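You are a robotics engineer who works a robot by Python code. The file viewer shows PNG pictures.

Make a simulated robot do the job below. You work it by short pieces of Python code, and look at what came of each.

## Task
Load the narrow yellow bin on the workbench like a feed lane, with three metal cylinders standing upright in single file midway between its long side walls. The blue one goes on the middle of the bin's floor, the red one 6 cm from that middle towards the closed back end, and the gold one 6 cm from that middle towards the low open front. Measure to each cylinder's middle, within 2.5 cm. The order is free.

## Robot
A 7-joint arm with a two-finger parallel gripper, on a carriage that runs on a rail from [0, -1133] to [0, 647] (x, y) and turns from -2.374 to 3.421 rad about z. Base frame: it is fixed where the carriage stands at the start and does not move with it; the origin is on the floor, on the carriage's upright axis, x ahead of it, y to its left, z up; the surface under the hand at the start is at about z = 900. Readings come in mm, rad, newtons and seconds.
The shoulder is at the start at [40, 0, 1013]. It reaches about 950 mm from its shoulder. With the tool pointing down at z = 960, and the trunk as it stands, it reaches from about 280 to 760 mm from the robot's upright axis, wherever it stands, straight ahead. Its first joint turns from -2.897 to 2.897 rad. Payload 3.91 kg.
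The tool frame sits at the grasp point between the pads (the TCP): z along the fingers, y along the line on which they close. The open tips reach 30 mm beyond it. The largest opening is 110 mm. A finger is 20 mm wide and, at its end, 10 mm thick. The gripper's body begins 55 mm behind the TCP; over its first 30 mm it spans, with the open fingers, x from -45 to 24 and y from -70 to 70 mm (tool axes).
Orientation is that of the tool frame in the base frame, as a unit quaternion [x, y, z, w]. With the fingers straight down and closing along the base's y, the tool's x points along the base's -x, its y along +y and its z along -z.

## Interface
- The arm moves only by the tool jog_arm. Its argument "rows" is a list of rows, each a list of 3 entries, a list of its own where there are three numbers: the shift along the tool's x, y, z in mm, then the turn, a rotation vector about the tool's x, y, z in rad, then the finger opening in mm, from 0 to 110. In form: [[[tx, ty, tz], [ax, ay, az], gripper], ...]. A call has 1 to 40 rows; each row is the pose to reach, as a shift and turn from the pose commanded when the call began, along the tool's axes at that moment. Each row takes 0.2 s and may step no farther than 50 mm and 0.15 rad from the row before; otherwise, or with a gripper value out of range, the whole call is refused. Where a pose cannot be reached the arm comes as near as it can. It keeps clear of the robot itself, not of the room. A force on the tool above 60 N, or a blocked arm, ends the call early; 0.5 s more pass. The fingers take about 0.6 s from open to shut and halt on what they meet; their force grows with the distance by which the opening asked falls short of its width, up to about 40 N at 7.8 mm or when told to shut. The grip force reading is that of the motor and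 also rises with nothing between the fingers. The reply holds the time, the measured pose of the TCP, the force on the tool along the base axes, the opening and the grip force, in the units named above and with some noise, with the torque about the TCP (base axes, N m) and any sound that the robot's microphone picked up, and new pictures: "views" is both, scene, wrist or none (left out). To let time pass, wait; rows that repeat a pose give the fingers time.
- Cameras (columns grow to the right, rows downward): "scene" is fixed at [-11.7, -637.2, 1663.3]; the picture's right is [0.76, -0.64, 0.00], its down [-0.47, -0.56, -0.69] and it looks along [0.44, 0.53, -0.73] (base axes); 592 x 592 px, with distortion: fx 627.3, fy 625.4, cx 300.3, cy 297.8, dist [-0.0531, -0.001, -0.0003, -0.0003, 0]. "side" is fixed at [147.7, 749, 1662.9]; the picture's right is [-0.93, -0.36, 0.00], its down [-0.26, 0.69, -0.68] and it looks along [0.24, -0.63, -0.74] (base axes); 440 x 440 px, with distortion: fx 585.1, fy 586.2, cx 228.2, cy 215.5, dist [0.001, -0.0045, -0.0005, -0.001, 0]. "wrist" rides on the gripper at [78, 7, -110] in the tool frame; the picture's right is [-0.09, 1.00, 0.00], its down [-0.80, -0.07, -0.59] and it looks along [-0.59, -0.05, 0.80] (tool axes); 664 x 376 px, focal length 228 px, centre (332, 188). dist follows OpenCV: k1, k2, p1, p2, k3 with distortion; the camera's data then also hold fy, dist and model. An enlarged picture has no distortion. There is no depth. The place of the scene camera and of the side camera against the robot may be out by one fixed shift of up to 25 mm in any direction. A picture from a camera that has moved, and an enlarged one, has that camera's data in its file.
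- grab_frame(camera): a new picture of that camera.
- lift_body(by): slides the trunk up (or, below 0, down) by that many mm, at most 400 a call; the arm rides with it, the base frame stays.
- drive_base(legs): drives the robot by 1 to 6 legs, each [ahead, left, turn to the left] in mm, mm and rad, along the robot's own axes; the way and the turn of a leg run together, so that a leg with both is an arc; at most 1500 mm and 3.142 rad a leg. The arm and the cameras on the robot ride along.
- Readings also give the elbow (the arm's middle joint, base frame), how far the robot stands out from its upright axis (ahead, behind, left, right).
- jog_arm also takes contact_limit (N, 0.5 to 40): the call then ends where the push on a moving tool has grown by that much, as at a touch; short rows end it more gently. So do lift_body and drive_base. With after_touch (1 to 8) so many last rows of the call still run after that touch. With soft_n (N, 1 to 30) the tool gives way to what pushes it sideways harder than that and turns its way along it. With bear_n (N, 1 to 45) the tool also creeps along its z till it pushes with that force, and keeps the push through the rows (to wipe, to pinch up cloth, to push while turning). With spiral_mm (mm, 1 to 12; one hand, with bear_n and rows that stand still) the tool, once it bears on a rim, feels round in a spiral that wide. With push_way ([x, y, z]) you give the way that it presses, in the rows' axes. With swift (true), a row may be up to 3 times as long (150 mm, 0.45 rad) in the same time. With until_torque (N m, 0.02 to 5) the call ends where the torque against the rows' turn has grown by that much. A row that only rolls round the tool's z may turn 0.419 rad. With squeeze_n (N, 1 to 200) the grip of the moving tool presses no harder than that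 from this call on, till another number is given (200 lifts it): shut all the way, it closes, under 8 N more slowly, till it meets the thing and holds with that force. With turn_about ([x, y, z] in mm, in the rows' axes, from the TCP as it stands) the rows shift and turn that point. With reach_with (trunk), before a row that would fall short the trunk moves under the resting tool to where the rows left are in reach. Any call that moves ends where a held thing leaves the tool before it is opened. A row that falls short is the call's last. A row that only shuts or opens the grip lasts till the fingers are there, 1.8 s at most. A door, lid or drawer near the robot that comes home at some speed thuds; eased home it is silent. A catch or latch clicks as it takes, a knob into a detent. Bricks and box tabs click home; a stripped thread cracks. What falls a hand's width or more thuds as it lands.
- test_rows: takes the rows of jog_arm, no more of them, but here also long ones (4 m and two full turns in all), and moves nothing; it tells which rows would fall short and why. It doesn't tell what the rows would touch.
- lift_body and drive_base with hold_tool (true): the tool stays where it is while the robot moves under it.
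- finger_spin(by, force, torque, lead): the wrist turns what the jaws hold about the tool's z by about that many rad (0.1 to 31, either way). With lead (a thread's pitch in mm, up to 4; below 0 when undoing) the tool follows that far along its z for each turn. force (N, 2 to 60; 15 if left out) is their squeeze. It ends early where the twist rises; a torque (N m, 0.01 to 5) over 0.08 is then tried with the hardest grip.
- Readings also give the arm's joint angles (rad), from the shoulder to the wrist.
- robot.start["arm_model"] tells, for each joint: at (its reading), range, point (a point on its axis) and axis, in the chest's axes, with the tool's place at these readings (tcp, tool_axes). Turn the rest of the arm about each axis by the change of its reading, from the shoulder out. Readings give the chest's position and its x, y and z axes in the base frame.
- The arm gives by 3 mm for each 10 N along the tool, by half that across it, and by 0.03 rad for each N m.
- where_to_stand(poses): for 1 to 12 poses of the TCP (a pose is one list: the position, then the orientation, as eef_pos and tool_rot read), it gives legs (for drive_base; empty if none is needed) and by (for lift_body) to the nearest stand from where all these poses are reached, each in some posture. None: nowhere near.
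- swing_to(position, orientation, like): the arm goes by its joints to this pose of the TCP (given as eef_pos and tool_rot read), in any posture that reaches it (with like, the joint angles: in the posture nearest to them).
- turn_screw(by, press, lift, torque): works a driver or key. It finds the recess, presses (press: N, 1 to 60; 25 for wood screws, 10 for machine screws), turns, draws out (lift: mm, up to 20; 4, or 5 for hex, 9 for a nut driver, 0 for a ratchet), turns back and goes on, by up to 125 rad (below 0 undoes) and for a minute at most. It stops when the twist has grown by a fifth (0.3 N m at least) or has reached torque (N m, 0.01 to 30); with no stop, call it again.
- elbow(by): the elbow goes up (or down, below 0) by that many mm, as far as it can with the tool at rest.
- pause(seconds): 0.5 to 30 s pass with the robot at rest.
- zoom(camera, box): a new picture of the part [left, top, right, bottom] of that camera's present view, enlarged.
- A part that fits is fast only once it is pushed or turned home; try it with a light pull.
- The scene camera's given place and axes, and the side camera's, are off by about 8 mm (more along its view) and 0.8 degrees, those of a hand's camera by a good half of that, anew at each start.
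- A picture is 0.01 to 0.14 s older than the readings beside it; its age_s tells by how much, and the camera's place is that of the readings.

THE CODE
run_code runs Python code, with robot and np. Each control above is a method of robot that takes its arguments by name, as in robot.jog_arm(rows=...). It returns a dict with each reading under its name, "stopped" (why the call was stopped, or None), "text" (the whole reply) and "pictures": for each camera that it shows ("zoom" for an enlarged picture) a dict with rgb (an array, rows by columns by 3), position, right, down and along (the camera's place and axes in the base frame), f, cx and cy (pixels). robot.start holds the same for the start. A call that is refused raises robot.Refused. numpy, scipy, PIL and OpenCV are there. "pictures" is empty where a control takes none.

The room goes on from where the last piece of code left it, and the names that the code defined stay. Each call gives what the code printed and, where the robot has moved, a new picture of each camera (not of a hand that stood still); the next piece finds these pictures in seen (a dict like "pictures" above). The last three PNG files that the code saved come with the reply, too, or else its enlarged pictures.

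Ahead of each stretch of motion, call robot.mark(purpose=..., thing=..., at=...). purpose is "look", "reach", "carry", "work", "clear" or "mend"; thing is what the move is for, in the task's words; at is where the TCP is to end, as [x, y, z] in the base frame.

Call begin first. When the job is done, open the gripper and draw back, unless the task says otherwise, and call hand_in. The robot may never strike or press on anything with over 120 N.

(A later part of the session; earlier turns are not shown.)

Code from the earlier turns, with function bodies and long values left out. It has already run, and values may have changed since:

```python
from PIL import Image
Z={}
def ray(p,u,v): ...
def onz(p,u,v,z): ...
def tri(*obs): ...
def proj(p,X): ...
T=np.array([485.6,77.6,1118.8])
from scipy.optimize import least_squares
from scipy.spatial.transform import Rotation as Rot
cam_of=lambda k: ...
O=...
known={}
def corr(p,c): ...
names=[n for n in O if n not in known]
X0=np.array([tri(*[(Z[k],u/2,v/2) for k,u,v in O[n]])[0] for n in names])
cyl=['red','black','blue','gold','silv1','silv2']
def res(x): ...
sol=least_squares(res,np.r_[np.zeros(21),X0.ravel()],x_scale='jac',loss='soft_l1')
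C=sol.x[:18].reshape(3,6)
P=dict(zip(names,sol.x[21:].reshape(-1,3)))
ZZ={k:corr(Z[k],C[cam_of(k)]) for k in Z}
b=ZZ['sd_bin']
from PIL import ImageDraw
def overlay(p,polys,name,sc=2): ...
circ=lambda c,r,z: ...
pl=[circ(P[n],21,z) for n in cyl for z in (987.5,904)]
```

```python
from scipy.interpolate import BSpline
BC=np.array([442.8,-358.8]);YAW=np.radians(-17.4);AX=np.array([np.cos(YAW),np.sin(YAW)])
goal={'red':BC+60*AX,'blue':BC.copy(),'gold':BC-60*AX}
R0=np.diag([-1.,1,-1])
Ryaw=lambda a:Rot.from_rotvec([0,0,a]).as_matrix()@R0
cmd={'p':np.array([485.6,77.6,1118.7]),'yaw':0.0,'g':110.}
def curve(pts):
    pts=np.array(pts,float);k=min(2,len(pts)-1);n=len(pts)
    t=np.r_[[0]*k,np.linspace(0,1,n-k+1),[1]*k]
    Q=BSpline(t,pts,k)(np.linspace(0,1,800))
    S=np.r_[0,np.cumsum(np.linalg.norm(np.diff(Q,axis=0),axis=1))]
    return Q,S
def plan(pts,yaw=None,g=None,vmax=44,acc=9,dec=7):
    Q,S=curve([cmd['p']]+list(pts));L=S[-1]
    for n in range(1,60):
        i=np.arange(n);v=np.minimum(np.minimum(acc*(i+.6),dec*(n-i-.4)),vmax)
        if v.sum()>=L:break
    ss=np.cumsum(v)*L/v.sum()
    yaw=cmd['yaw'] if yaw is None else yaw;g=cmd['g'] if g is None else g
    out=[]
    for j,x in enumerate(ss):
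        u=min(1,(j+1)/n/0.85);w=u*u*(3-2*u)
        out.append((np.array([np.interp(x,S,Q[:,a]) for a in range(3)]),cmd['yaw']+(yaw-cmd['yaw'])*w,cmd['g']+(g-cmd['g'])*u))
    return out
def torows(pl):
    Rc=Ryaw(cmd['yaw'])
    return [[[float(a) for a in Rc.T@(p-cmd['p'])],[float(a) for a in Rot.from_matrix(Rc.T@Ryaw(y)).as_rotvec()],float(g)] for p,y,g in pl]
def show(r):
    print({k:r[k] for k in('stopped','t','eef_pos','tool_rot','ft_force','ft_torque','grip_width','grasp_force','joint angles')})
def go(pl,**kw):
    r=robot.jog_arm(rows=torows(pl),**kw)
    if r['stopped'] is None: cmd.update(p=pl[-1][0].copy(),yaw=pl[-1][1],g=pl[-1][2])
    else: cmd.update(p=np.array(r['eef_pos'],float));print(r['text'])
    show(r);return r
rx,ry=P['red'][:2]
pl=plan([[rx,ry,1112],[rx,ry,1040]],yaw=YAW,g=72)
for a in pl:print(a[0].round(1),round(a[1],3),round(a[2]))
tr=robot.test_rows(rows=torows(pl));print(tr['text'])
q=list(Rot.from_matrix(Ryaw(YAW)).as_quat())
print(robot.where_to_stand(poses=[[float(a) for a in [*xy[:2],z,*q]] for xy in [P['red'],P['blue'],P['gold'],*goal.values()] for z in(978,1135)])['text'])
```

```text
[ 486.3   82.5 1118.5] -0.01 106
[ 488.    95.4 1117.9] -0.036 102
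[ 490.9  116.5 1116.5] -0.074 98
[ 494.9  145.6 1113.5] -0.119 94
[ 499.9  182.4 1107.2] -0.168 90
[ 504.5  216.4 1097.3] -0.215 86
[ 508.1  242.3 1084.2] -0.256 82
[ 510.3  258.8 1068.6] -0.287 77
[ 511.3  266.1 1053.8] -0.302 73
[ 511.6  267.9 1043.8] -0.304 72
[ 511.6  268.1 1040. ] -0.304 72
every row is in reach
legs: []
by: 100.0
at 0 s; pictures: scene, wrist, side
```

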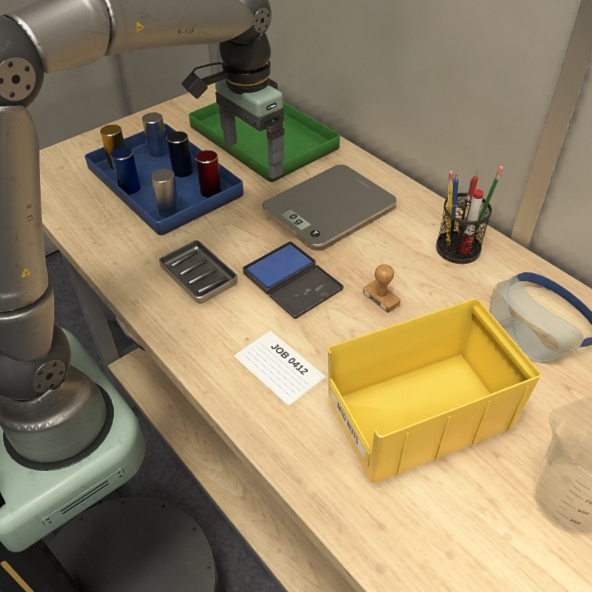

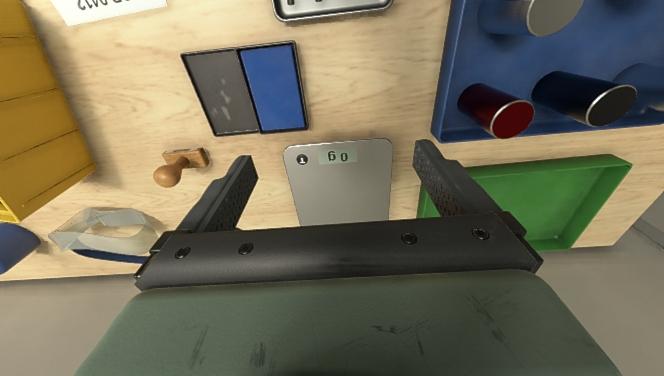

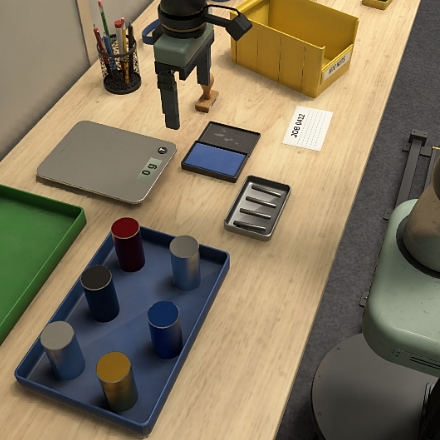

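```python
route=[]
for n in['red','blue','gold']:
    for xy in(P[n][:2],goal[n]):
        for z in(1140,975,1140):route.append((np.array([*xy,z]),YAW,72))
print(robot.test_rows(rows=torows(route[:12]))['text'])
print(robot.test_rows(rows=torows(route[9:]))['text'])
```

```text
every row is in reach
every row is in reach
at 0 s; pictures: scene, wrist, side
```

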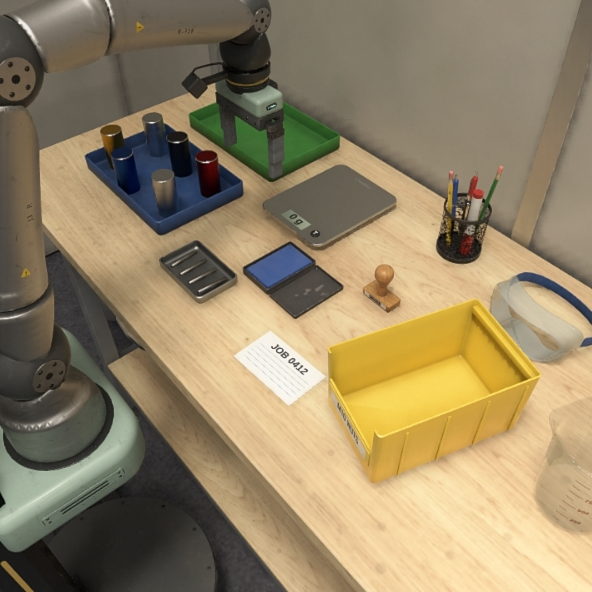

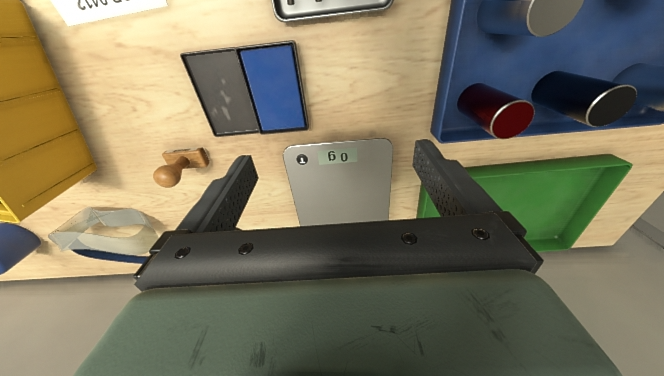

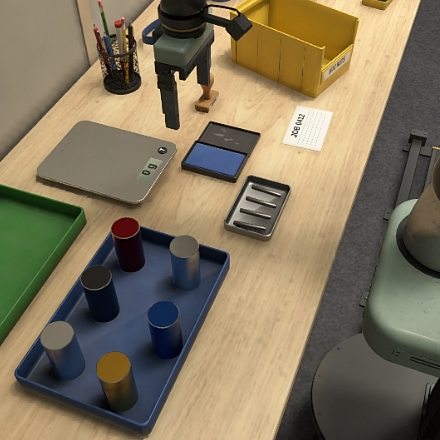

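```python
ZG=980.
robot.mark(purpose='reach',thing='red cylinder',at=[float(rx),float(ry),ZG])
r=go(pl,views='wrist')
def wcorr(p,r):
    Rt=Rot.from_quat(r['tool_rot']).as_matrix()@R0.T
    return corr(p,np.r_[Rt@C[2,:3],Rt@C[2,3:]])
w=wcorr(r['pictures']['wrist'],r)
overlay(w,[circ(P[n],21,z) for n in cyl for z in (987.5,904.5)],'a.png')
```

```text
{'stopped': None, 't': 2.7, 'eef_pos': [512.4, 267.9, 1040.0], 'tool_rot': [0.149, 0.989, 0.0, 0.0], 'ft_force': [0.6, 0.5, 0.3], 'ft_torque': [0.02, 0.03, 0.02], 'grip_width': 72.8, 'grasp_force': 0.0, 'joint angles': [-0.482, 0.435, 0.051, 1.511, -0.024, 1.196, 0.836]}
at 3 s; pictures: scene, wrist, side, a.png
```

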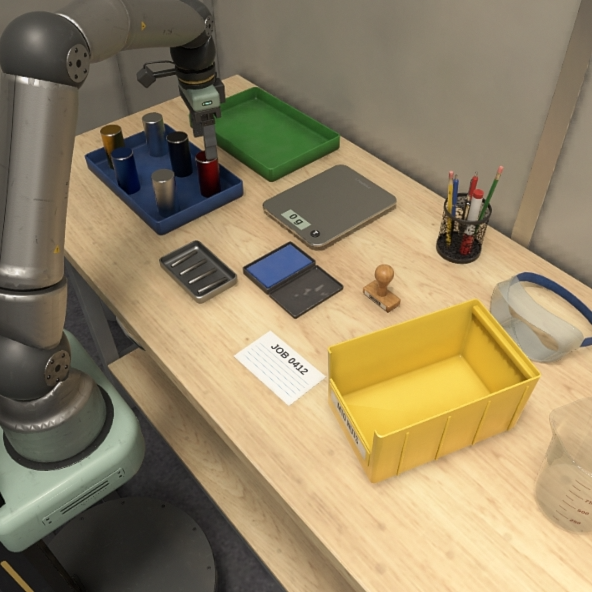

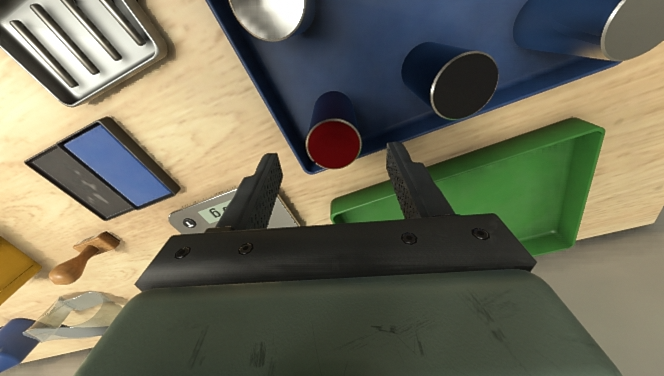

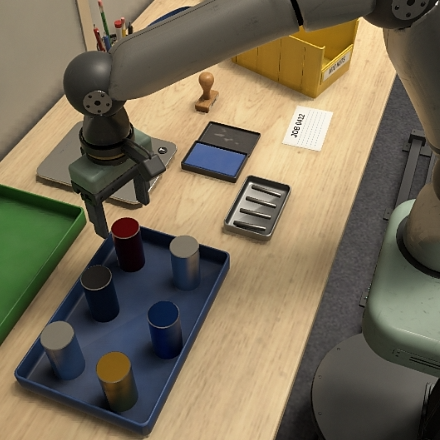

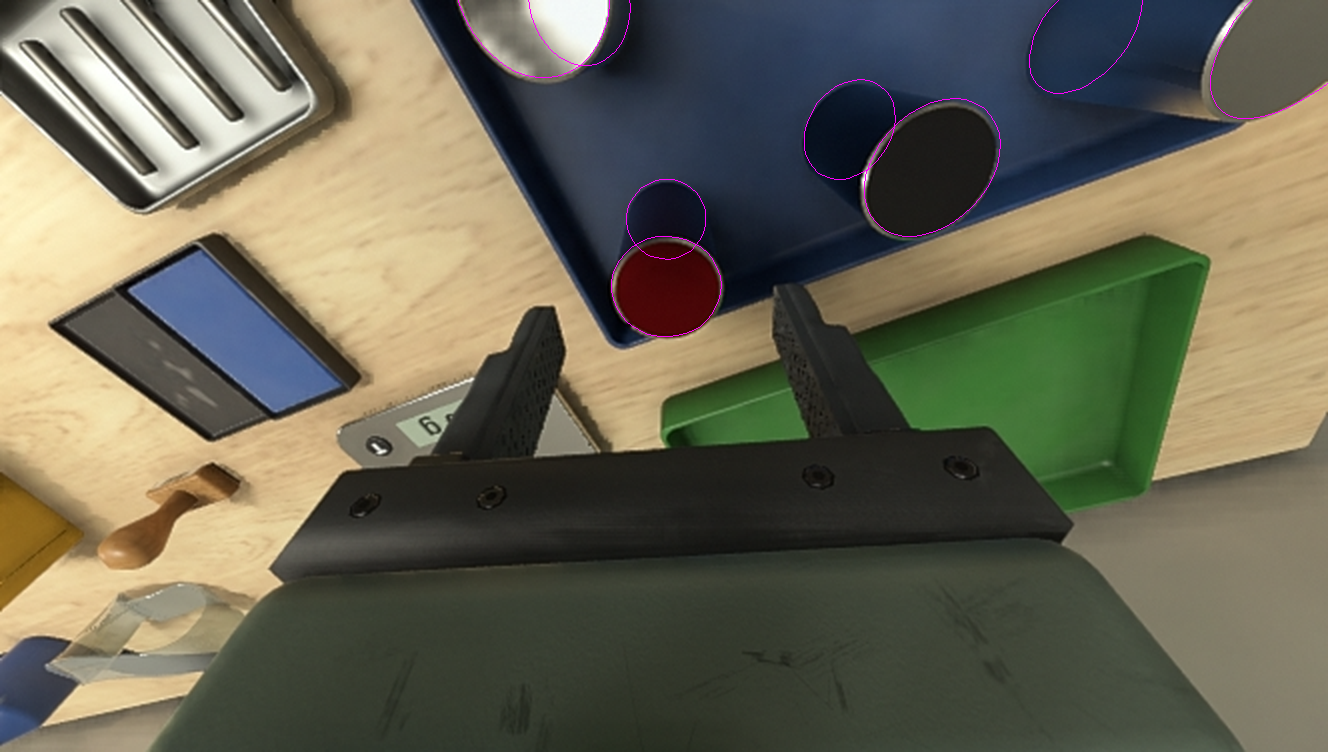

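```python
pl=plan([[rx,ry,ZG]])
pl+=[(pl[-1][0],YAW,0)]
r=go(pl)
```

```text
{'stopped': None, 't': 5.2, 'eef_pos': [512.0, 267.8, 981.1], 'tool_rot': [0.149, 0.989, 0.0, 0.0], 'ft_force': [0.8, 0.5, -0.8], 'ft_torque': [-0.01, 0.03, -0.02], 'grip_width': 42.4, 'grasp_force': 40.1, 'joint angles': [-0.483, 0.49, 0.047, 1.599, -0.028, 1.054, 0.84]}
at 5 s; pictures: scene, wrist, side
```

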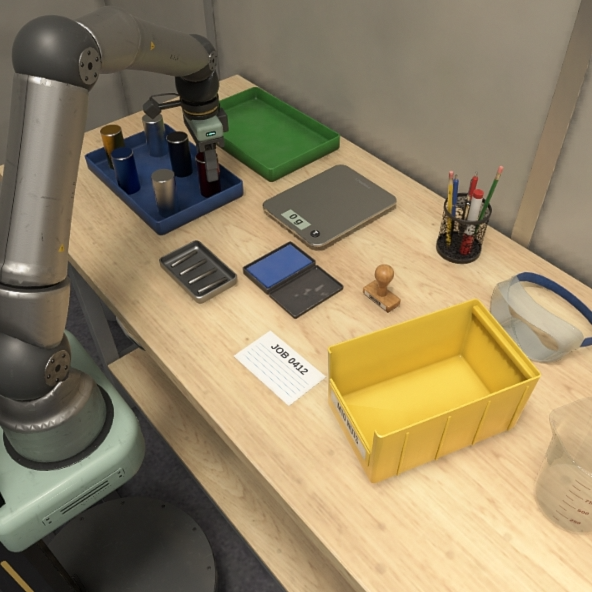

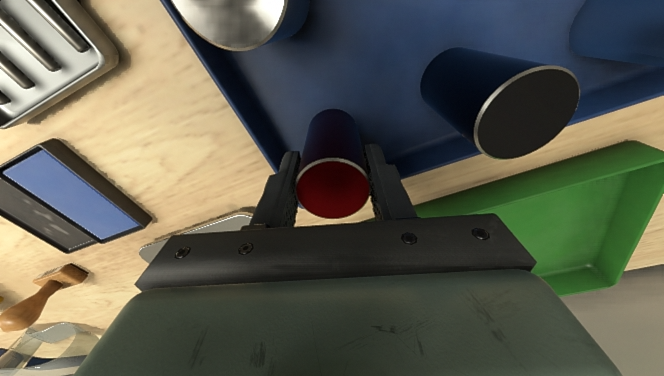

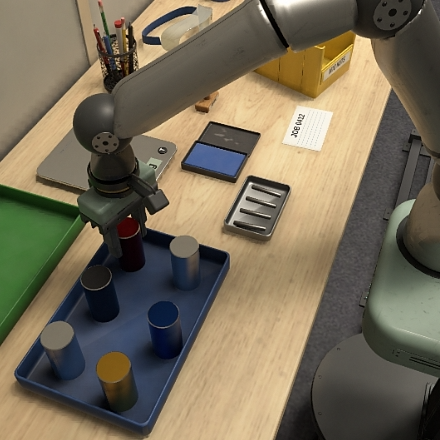

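```python
AY=np.array([-AX[1],AX[0]])
tob=lambda X:np.array([(X[:2]-BC)@AX,(X[:2]-BC)@AY,X[2]])
for z in(1005,1015,1020):print('ledge',tob(onz(ZZ['sc_bin'],794/2,180/2,z)))
tray=np.array([onz(ZZ['sc_tray'],u/2,v/2,934) for u,v in[(33,452),(548,934),(1138,640),(598,234)]]);print(tray)
def seg(a,b,n=80):return np.linspace(a,b,n)
bw=lambda a,b,z:np.array([*(BC+a*AX+b*AY),z])
rim=np.vstack([seg(bw(-115,s_,1023),bw(115,s_,1023)) for s_ in(74,70,-74,-70)]+[seg(bw(a,-74,1023),bw(a,74,1023)) for a in(97,115)])
trim=np.vstack([seg(tray[i],tray[(i+1)%4]) for i in range(4)])
def clear(pl,others,held=True):
    pts=np.array([cmd['p']]+[a[0] for a in pl]);pts=np.vstack([seg(pts[i],pts[i+1],8) for i in range(len(pts)-1)])
    obs={'bin':rim,'tray':trim};obs.update({n:np.array(circ(c,21,987.5)) for n,c in others.items()})
    out={}
    for n,o in obs.items():
        m=1e9
        for p in pts:
            if held:
                dr=np.maximum(0,np.linalg.norm(o[:,:2]-p[:2],axis=1)-21);dz=np.maximum(0,p[2]-80-o[:,2]);m=min(m,np.hypot(dr,dz).min())
            h=21 if held else 35
            d=o-p;a=np.maximum(0,abs(d[:,:2]@AX)-10);b=np.maximum(0,abs(abs(d[:,:2]@AY)-h-7)-7);c=np.maximum(0,-30-d[:,2]);m=min(m,np.sqrt(a*a+b*b+c*c).min())
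        out[n]=round(m)
    return out
def carry_plan(src,dst,zup=1110):
    src=np.array(src[:2]);d=(dst-src)/np.linalg.norm(dst-src)
    return plan([[*src,1010],[*src,zup],[*(src+d*200),1140],[*(dst-d*130),1142],[*dst,1140],[*dst,1060],[*dst,990]])
where={n:P[n][:2].copy() for n in cyl}
pl=carry_plan(P['red'],goal['red'],1090)
for a in pl:print(a[0].round(1))
print(len(pl),clear(pl,{n:c for n,c in where.items() if n!='red'}))
```

```text
ledge [ 114.209   74.858 1005.   ]
ledge [ 107.136   67.63  1015.   ]
ledge [ 103.6     64.016 1020.   ]
[[362.092 513.068 934.   ]
 [362.33  214.176 934.   ]
 [560.334 220.37  934.   ]
 [558.919 511.83  934.   ]]
[511.6 268.1 985.2]
[511.6 268.1 999.1]
[ 511.6  268.1 1021.7]
[ 511.6  267.9 1052.9]
[ 511.2  245.7 1084.5]
[ 510.5  207.7 1103.1]
[ 509.8  167.  1115.3]
[ 509.1  125.5 1124.1]
[ 508.3   83.6 1130.6]
[ 507.5   41.4 1135.2]
[ 506.8   -0.9 1138.3]
[ 506.   -43.3 1140.2]
[ 505.3  -85.7 1141. ]
[ 504.5 -128.1 1141.2]
[ 503.7 -170.5 1141.4]
[ 503.  -213.  1141.5]
[ 502.2 -255.4 1141.5]
[ 501.5 -297.8 1141.2]
[ 500.7 -340.1 1138.1]
[ 500.1 -373.8 1115.2]
[ 500.1 -376.7 1077.8]
[ 500.1 -376.7 1046.7]
[ 500.1 -376.7 1022.4]
[ 500.1 -376.7 1004.9]
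[ 500.1 -376.7  994.1]
[ 500.1 -376.7  990. ]
26 {'bin': 16, 'tray': 21, 'black': 39, 'blue': 122, 'gold': 175, 'silv1': 54, 'silv2': 137}
at 5 s; pictures: none, as the robot has not moved
```

```python
robot.mark(purpose='carry',thing='red cylinder',at=[*map(float,goal['red']),ZG])
r=go(pl)
```

```text
{'stopped': None, 't': 10.8, 'eef_pos': [499.2, -376.4, 989.0], 'tool_rot': [0.149, 0.989, 0.0, 0.0], 'ft_force': [-0.5, 0.2, -3.0], 'ft_torque': [0.04, -0.01, -0.04], 'grip_width': 42.4, 'grasp_force': 40.0, 'joint angles': [0.504, 0.627, -0.283, 1.367, 0.176, 1.171, -0.504]}
at 11 s; pictures: scene, wrist, side
```

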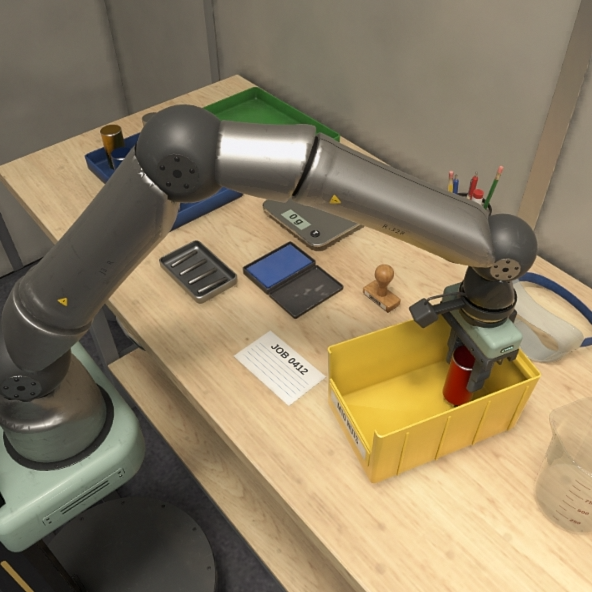

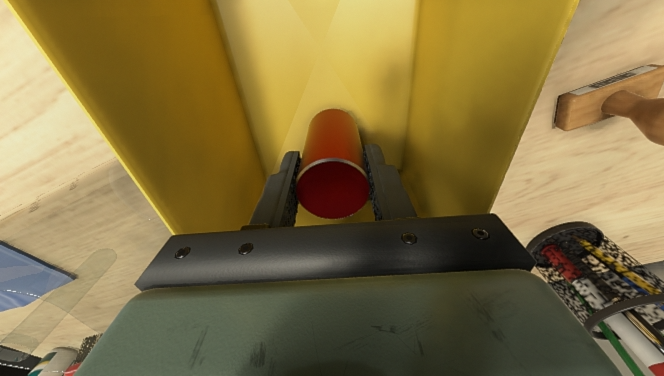

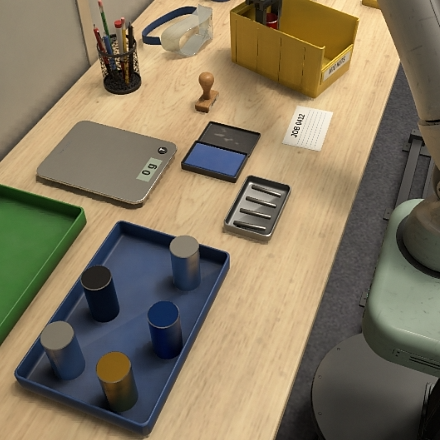

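```python
w=wcorr(seen['wrist'],r)
box=[[bw(-115.5,-74,1023),bw(115.5,-74,1023),bw(115.5,74,1023),bw(-115.5,74,1023),bw(-115.5,-74,1023)]]
for uv in[(8,0),(170,232),(578,0),(490,210)]:print('rim',tob(onz(w,*uv,1023)))
for uv in[(215,0),(265,170),(417,0),(402,165)]:print('floor',tob(onz(w,*uv,904)))
def setdown(n):
    pl=[(np.array([*goal[n],z]),YAW,0) for z in(986,983,981,979.5,978,976.5,975)]
    return go(pl,contact_limit=3.5)
r=setdown('red')
```

```text
rim [ -28.561  -75.675 1023.   ]
rim [  57.307  -78.013 1023.   ]
rim [ -15.195   69.37  1023.   ]
rim [  56.477   69.555 1023.   ]
floor [-34.827 -69.521 904.   ]
floor [ 96.836 -71.402 904.   ]
floor [-22.618  62.968 904.   ]
floor [103.331  64.262 904.   ]
t: 12.4
eef_pos: [499.9, -376.8, 980.2]
tool_rot: [0.149, 0.989, 0.0, 0.0]
ft_force: [0.4, 0.2, -2.7]
ft_torque: [-0.04, -0.01, -0.02]
grip_width: 42.4
grasp_force: 40.2
joint angles: [0.506, 0.634, -0.279, 1.381, 0.178, 1.15, -0.506]
elbow: [256.4, -133.8, 1298.0]
joints allow a turn about the tool's z of: [4.014, -3.142]
trunk travel left (down, up): [-459.0, 131.0]
robot x, y, heading: [-1.4, 3.1, -0.001]
stands out: [556.0, 209.0, 857.0, 1343.0]
chest position: [-0.4, 0.0, 1013.0]
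chest axes: [[1.0, 0.0, -0.0001], [0.0, 1.0, 0.0001], [0.0001, -0.0001, 1.0]]
stopped in row 6: the force on the tool changed by as much as was asked; the commanded pose now lies on the row's line, as far along as the tool got
{'stopped': "stopped in row 6: the force on the tool changed by as much as was asked; the commanded pose now lies on the row's line, as far along as the tool got", 't': 12.4, 'eef_pos': [499.9, -376.8, 980.2], 'tool_rot': [0.149, 0.989, 0.0, 0.0], 'ft_force': [0.4, 0.2, -2.7], 'ft_torque': [-0.04, -0.01, -0.02], 'grip_width': 42.4, 'grasp_force': 40.2, 'joint angles': [0.506, 0.634, -0.279, 1.381, 0.178, 1.15, -0.506]}
at 12 s; pictures: scene, wrist, side
```

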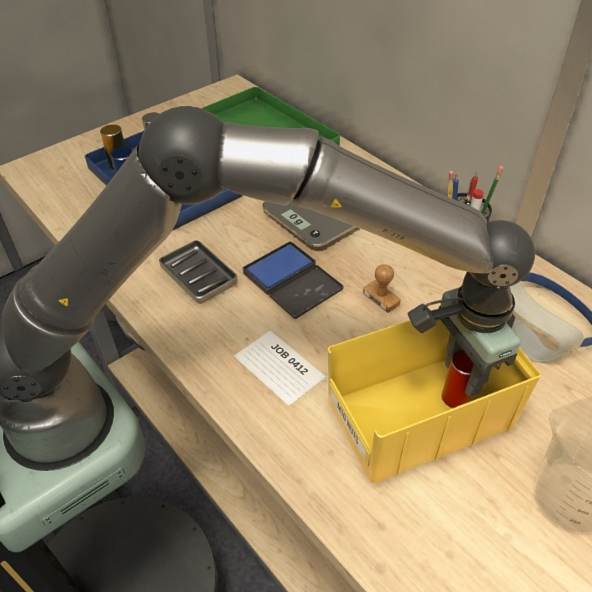

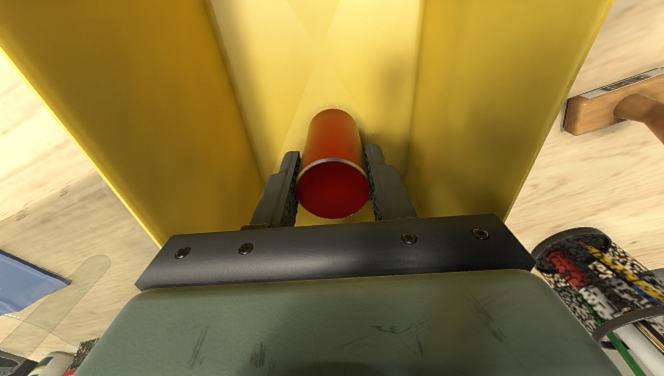

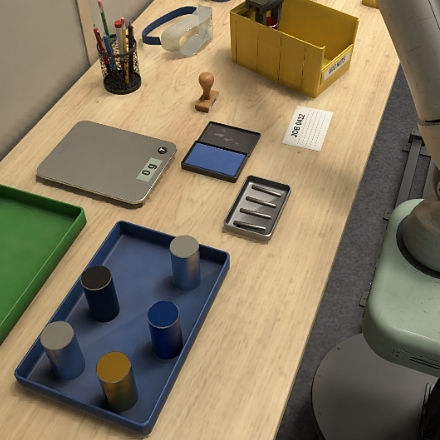

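```python
def release(n,zup=1075):
    p=cmd['p'].copy()
    robot.mark(purpose='clear',thing=n+' cylinder',at=[float(p[0]),float(p[1]),float(zup)])
    lo=p-[0,0,0.8]
    pl=[(lo,YAW,0),(lo,YAW,70)]+[(a,YAW,70) for a,_,_ in plan([[p[0],p[1],zup]],acc=10,dec=12)]
    return go(pl)
r=release('red');where['red']=goal['red']
```

```text
{'stopped': None, 't': 14.6, 'eef_pos': [500.3, -375.9, 1075.3], 'tool_rot': [0.149, 0.989, 0.0, 0.0], 'ft_force': [0.0, 0.0, 0.0], 'ft_torque': [0.02, -0.01, 0.01], 'grip_width': 69.4, 'grasp_force': 0.1, 'joint angles': [0.511, 0.572, -0.288, 1.213, 0.155, 1.375, -0.483]}
at 15 s; pictures: scene, wrist, side
```

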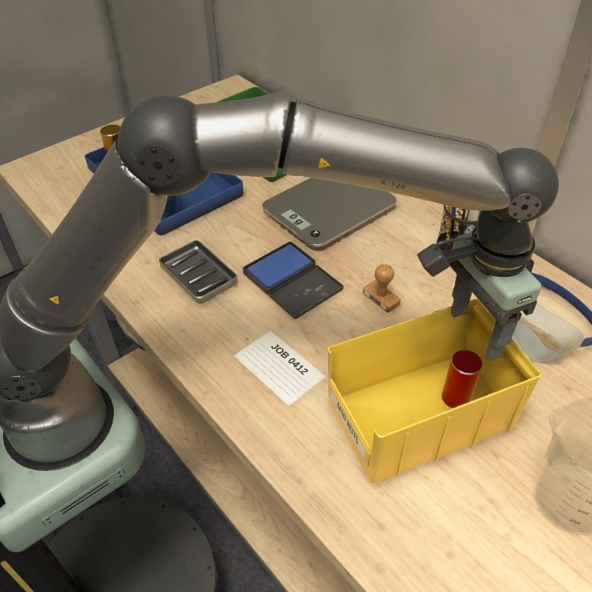

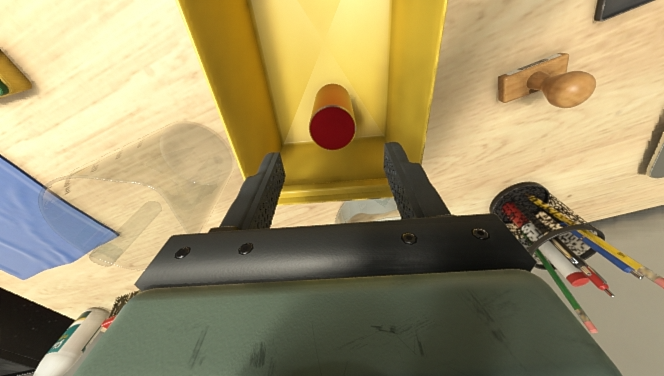

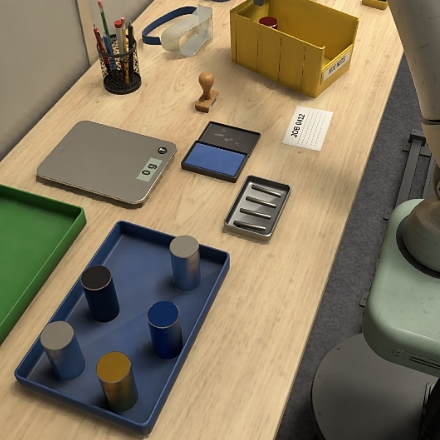

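```python
w=wcorr(seen['wrist'],r)
print('red wrist',tob(onz(w,332.5,128,987)),'scene',tob(onz(corr(seen['scene'],C[0]),466.5,361.5,987)))
print('back floor',tob(onz(w,283,143,904)),tob(onz(w,386,136,904)))
def reach_plan(n):
    src=cmd['p'][:2];dst=P[n][:2];d=(dst-src)/np.linalg.norm(dst-src)
    return plan([[*(src+d*80),1092],[*(dst-d*150),1092],[*dst,1088],[*dst,1030],[*dst,ZG]],g=70,vmax=48,acc=11)
pl=reach_plan('blue');c=clear(pl,where,held=False);print(len(pl),c)
assert min(c.values())>=12
robot.mark(purpose='reach',thing='blue cylinder',at=[*map(float,P['blue'][:2]),ZG])
r=go(pl)
w=wcorr(robot.grab_frame(camera='wrist')['pictures']['wrist'],r)
overlay(w,[circ(P[n],21,z) for n in ['blue','gold'] for z in (987.5,904.5)],'a.png')
```

```text
red wrist [ 59.722  -0.75  987.   ] scene [ 61.731   4.458 987.   ]
back floor [106.951 -70.89  904.   ] [109.047  63.969 904.   ]
24 {'bin': 26, 'tray': 18, 'red': 59, 'black': 84, 'blue': 14, 'gold': 25, 'silv1': 50, 'silv2': 75}
{'stopped': None, 't': 19.7, 'eef_pos': [394.6, 384.5, 980.5], 'tool_rot': [0.149, 0.989, 0.0, 0.0], 'ft_force': [-0.8, 0.8, -0.5], 'ft_torque': [0.03, 0.02, 0.01], 'grip_width': 69.4, 'grasp_force': 0.1, 'joint angles': [-0.621, 0.452, 0.272, 1.681, -0.14, 1.03, 1.239]}
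at 20 s; pictures: scene, wrist, side, a.png
```

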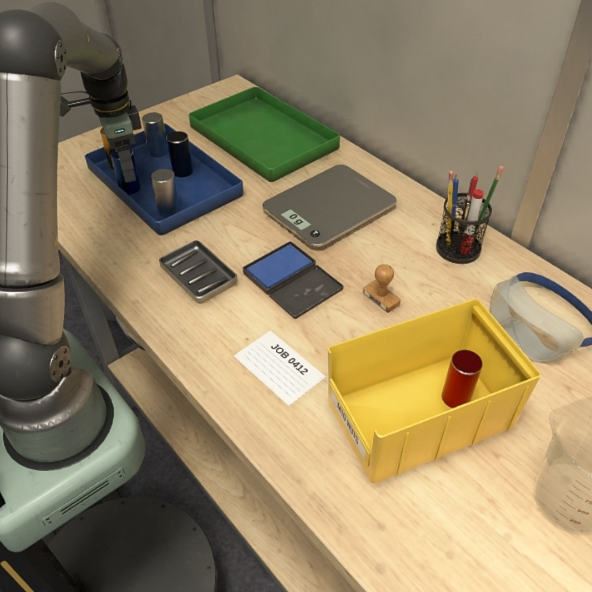

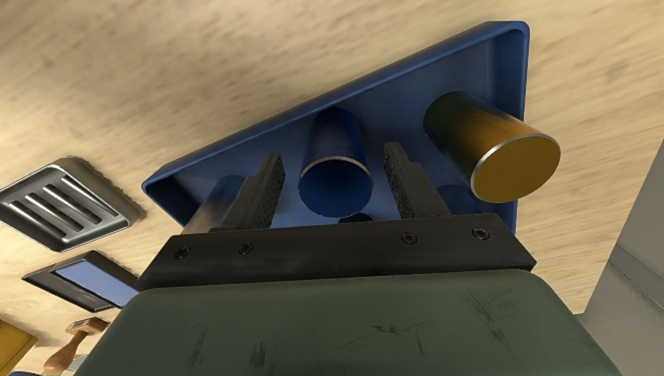

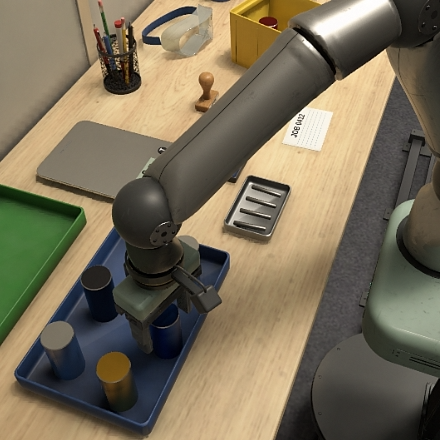

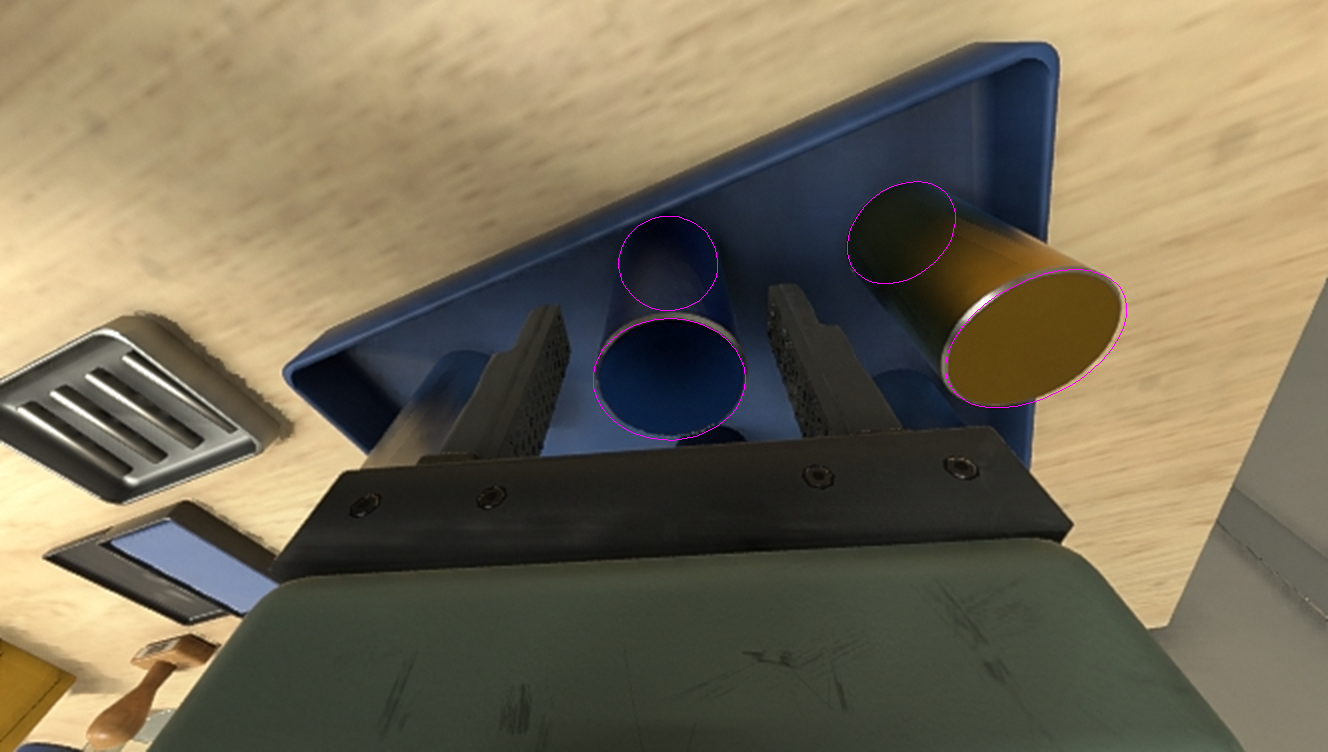

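```python
for n in('blue','gold'):goal[n]=goal[n]-2.5*AY-1.5*AX
r=go([(cmd['p'].copy(),YAW,0)])
assert 38<r['grip_width']<45
pl=carry_plan(P['blue'],goal['blue'],1135)
c=clear(pl,{n:c for n,c in where.items() if n!='blue'});print(len(pl),c)
assert min(v for k,v in c.items() if k!='tray')>=15
robot.mark(purpose='carry',thing='blue cylinder',at=[*map(float,goal['blue']),ZG])
r=go(pl)
```

```text
{'stopped': None, 't': 20.7, 'eef_pos': [394.6, 384.7, 980.7], 'tool_rot': [0.149, 0.989, -0.001, 0.001], 'ft_force': [0.5, 0.0, 0.7], 'ft_torque': [-0.06, 0.0, 0.01], 'grip_width': 42.3, 'grasp_force': 39.6, 'joint angles': [-0.621, 0.454, 0.272, 1.679, -0.14, 1.031, 1.241]}
29 {'bin': 32, 'tray': 10, 'red': 20, 'black': 72, 'gold': 39, 'silv1': 61, 'silv2': 84}
{'stopped': None, 't': 26.8, 'eef_pos': [442.4, -362.4, 991.4], 'tool_rot': [0.149, 0.989, 0.0, 0.0], 'ft_force': [0.2, 0.2, -3.2], 'ft_torque': [0.01, 0.0, 0.02], 'grip_width': 42.3, 'grasp_force': 40.0, 'joint angles': [0.45, 0.494, -0.386, 1.604, 0.202, 1.082, -0.588]}
at 27 s; pictures: scene, wrist, side
```

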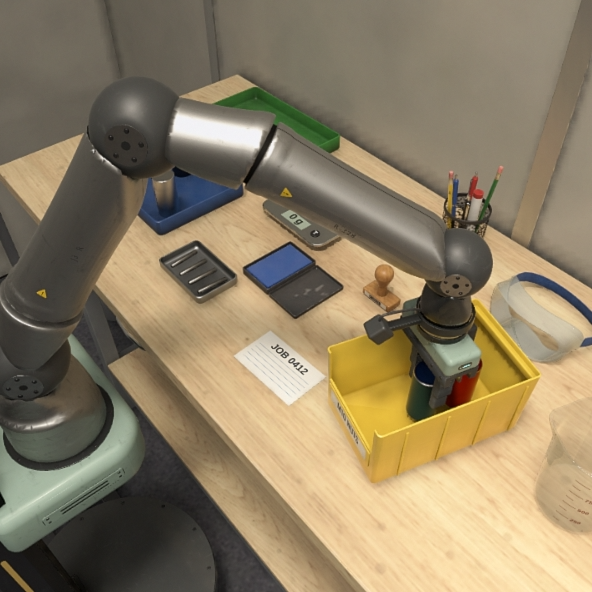

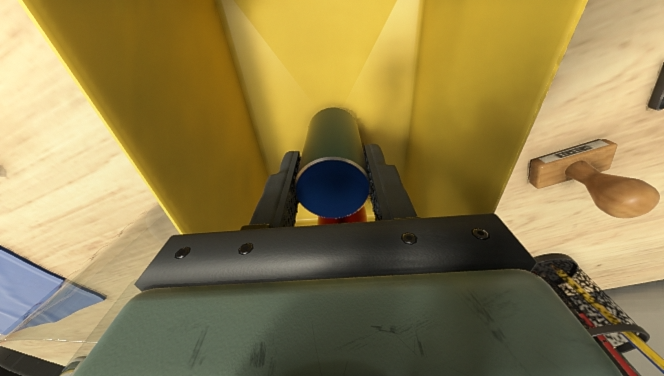

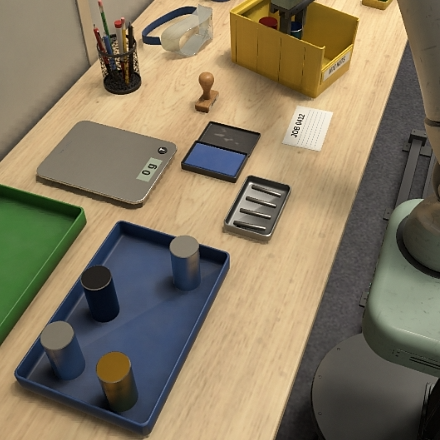

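```python
r=setdown('blue')
assert r['stopped'] and r['eef_pos'][2]<983
r=release('blue');where['blue']=goal['blue']
```

```text
t: 28.5
eef_pos: [439.8, -361.1, 980.6]
tool_rot: [0.149, 0.989, -0.001, 0.001]
ft_force: [-0.3, -0.3, -1.6]
ft_torque: [-0.05, -0.02, 0.01]
grip_width: 42.3
grasp_force: 40.6
joint angles: [0.452, 0.503, -0.382, 1.62, 0.206, 1.058, -0.592]
elbow: [225.0, -106.2, 1327.6]
joints allow a turn about the tool's z of: [4.189, -3.316]
trunk travel left (down, up): [-459.0, 131.0]
robot x, y, heading: [-1.4, 3.1, -0.001]
stands out: [497.0, 209.0, 857.0, 1343.0]
chest position: [-0.4, 0.0, 1013.0]
chest axes: [[1.0, 0.0, -0.0001], [0.0, 1.0, 0.0001], [0.0001, -0.0001, 1.0]]
stopped in row 6: the force on the tool changed by as much as was asked; the commanded pose now lies on the row's line, as far along as the tool got
{'stopped': "stopped in row 6: the force on the tool changed by as much as was asked; the commanded pose now lies on the row's line, as far along as the tool got", 't': 28.5, 'eef_pos': [439.8, -361.1, 980.6], 'tool_rot': [0.149, 0.989, -0.001, 0.001], 'ft_force': [-0.3, -0.3, -1.6], 'ft_torque': [-0.05, -0.02, 0.01], 'grip_width': 42.3, 'grasp_force': 40.6, 'joint angles': [0.452, 0.503, -0.382, 1.62, 0.206, 1.058, -0.592]}
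{'stopped': None, 't': 30.7, 'eef_pos': [441.0, -360.1, 1074.4], 'tool_rot': [0.149, 0.989, -0.001, 0.001], 'ft_force': [-0.5, -0.9, -0.5], 'ft_torque': [0.0, -0.02, 0.0], 'grip_width': 70.4, 'grasp_force': 0.1, 'joint angles': [0.447, 0.426, -0.396, 1.463, 0.164, 1.283, -0.557]}
at 31 s; pictures: scene, wrist, side
```

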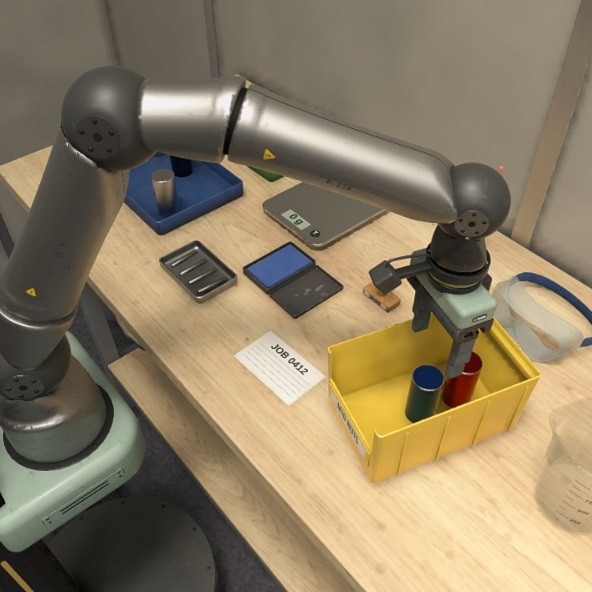

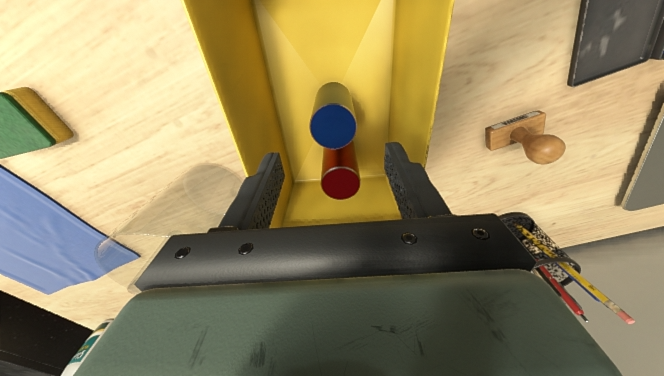

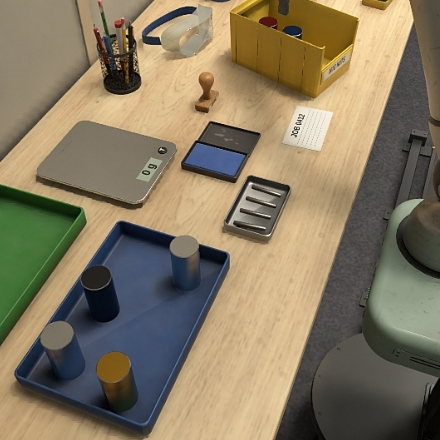

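```python
pl=reach_plan('gold');c=clear(pl,where,held=False);print(len(pl),c)
assert min(c.values())>=12
robot.mark(purpose='reach',thing='gold cylinder',at=[*map(float,P['gold'][:2]),ZG])
r=go(pl+[(pl[-1][0],YAW,0)])
```

```text
25 {'bin': 26, 'tray': 16, 'red': 70, 'black': 83, 'blue': 59, 'gold': 14, 'silv1': 73, 'silv2': 61}
{'stopped': None, 't': 37.1, 'eef_pos': [418.4, 476.7, 979.5], 'tool_rot': [0.15, 0.989, -0.002, 0.001], 'ft_force': [-0.3, 0.6, -0.1], 'ft_torque': [-0.04, -0.02, 0.03], 'grip_width': 42.5, 'grasp_force': 40.1, 'joint angles': [-0.759, 0.672, 0.23, 1.309, -0.157, 1.182, 1.302]}
at 37 s; pictures: scene, wrist, side
```

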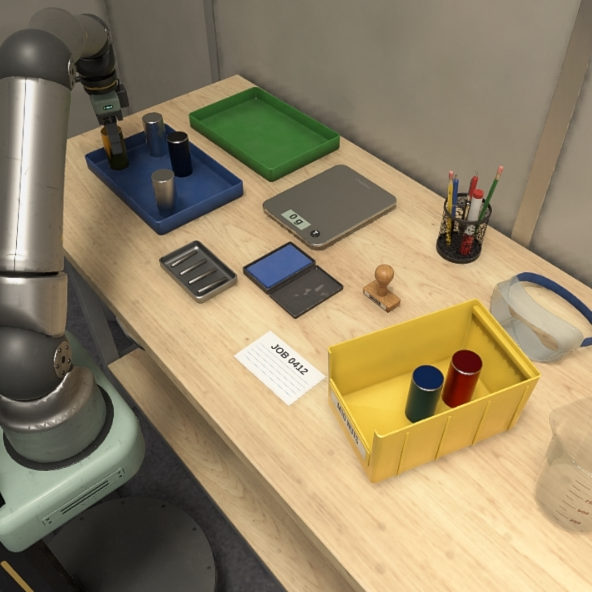

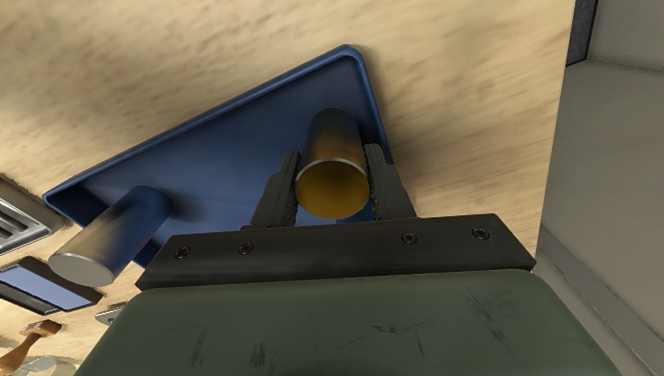

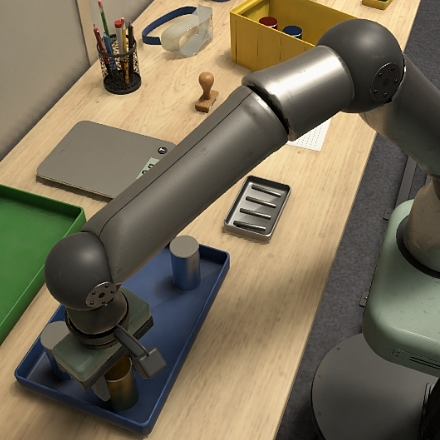

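```python
rim=np.vstack([rim,seg(bw(-110,-74,971),bw(-110,74,971)),seg(bw(-112,60,1023),bw(-112,74,1023))])
pl=carry_plan(P['gold'],goal['gold'],1115)
c=clear(pl,{n:c for n,c in where.items() if n!='gold'});print(len(pl),c)
assert min(v for k,v in c.items() if k!='tray')>=15
t_=robot.test_rows(rows=torows(pl))['text'];print(t_);assert 'every row' in t_
robot.mark(purpose='carry',thing='gold cylinder',at=[*map(float,goal['gold']),ZG])
r=go(pl)
```

```text
30 {'bin': 28, 'tray': 16, 'red': 80, 'black': 79, 'blue': 18, 'silv1': 66, 'silv2': 48}
every row is in reach
{'stopped': None, 't': 43.6, 'eef_pos': [383.6, -342.1, 990.1], 'tool_rot': [0.15, 0.989, -0.002, 0.0], 'ft_force': [0.1, -0.1, -3.0], 'ft_torque': [0.02, -0.02, 0.02], 'grip_width': 42.5, 'grasp_force': 40.2, 'joint angles': [0.351, 0.38, -0.534, 1.808, 0.222, 1.011, -0.672]}
at 44 s; pictures: scene, wrist, side
```

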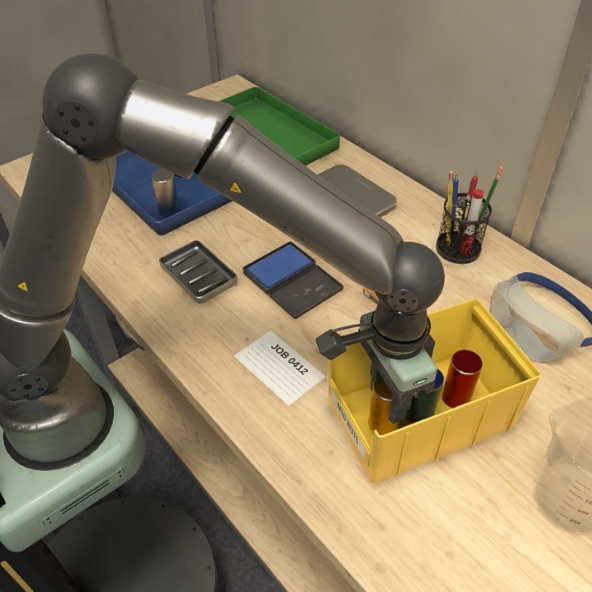

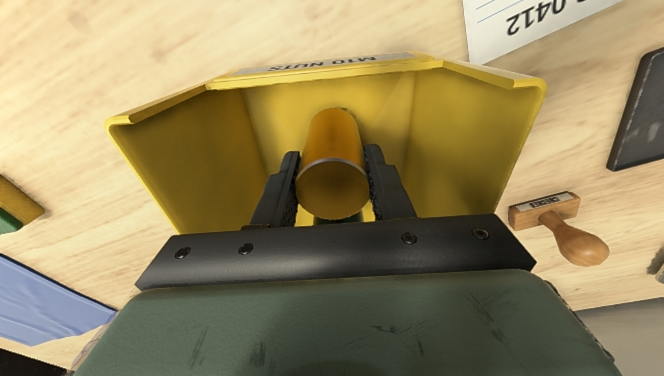

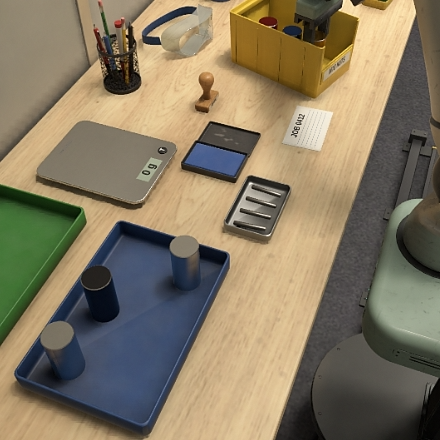

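```python
r=go([(np.array([*goal['gold'],z]),YAW,0) for z in(986,982.5,980,978.5,977,975.5,974,973)],contact_limit=3.5)
assert r['stopped'] and r['eef_pos'][2]<983
r=release('gold',1160)
p=corr(robot.zoom(camera='scene',box=[310,270,550,510])['pictures']['zoom'],C[0])
ideal=[circ(BC+a*AX,21,987) for a in(-60,0,60)]
overlay(p,box+ideal,'a.png')
w=wcorr(robot.zoom(camera='wrist',box=[200,20,480,240])['pictures']['zoom'],r)
overlay(w,box+ideal,'b.png')
p2=corr(robot.zoom(camera='side',box=[220,0,370,150])['pictures']['zoom'],C[1])
overlay(p2,box+ideal,'c.png')
```

```text
t: 45.1
eef_pos: [384.3, -342.1, 979.6]
tool_rot: [0.15, 0.989, -0.002, 0.001]
ft_force: [0.1, 0.8, -2.9]
ft_torque: [0.02, 0.0, -0.01]
grip_width: 42.5
grasp_force: 40.1
joint angles: [0.356, 0.396, -0.529, 1.819, 0.232, 0.986, -0.679]
elbow: [200.2, -79.8, 1351.2]
joints allow a turn about the tool's z of: [4.363, -2.618]
trunk travel left (down, up): [-459.0, 131.0]
robot x, y, heading: [-1.4, 3.1, -0.001]
stands out: [441.0, 209.0, 857.0, 1343.0]
chest position: [-0.4, 0.0, 1013.4]
chest axes: [[1.0, 0.0, -0.0001], [0.0, 1.0, 0.0001], [0.0001, -0.0001, 1.0]]
stopped in row 5: the force on the tool changed by as much as was asked; the commanded pose now lies on the row's line, as far along as the tool got
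{'stopped': "stopped in row 5: the force on the tool changed by as much as was asked; the commanded pose now lies on the row's line, as far along as the tool got", 't': 45.1, 'eef_pos': [384.3, -342.1, 979.6], 'tool_rot': [0.15, 0.989, -0.002, 0.001], 'ft_force': [0.1, 0.8, -2.9], 'ft_torque': [0.02, 0.0, -0.01], 'grip_width': 42.5, 'grasp_force': 40.1, 'joint angles': [0.356, 0.396, -0.529, 1.819, 0.232, 0.986, -0.679]}
{'stopped': None, 't': 47.7, 'eef_pos': [383.1, -342.9, 1159.7], 'tool_rot': [0.15, 0.989, -0.003, 0.0], 'ft_force': [0.4, 0.3, 0.9], 'ft_torque': [0.0, 0.03, 0.01], 'grip_width': 70.6, 'grasp_force': 0.2, 'joint angles': [0.342, 0.258, -0.553, 1.477, 0.133, 1.442, -0.597]}
at 48 s; pictures: scene, wrist, side, a.png, b.png, c.png
```

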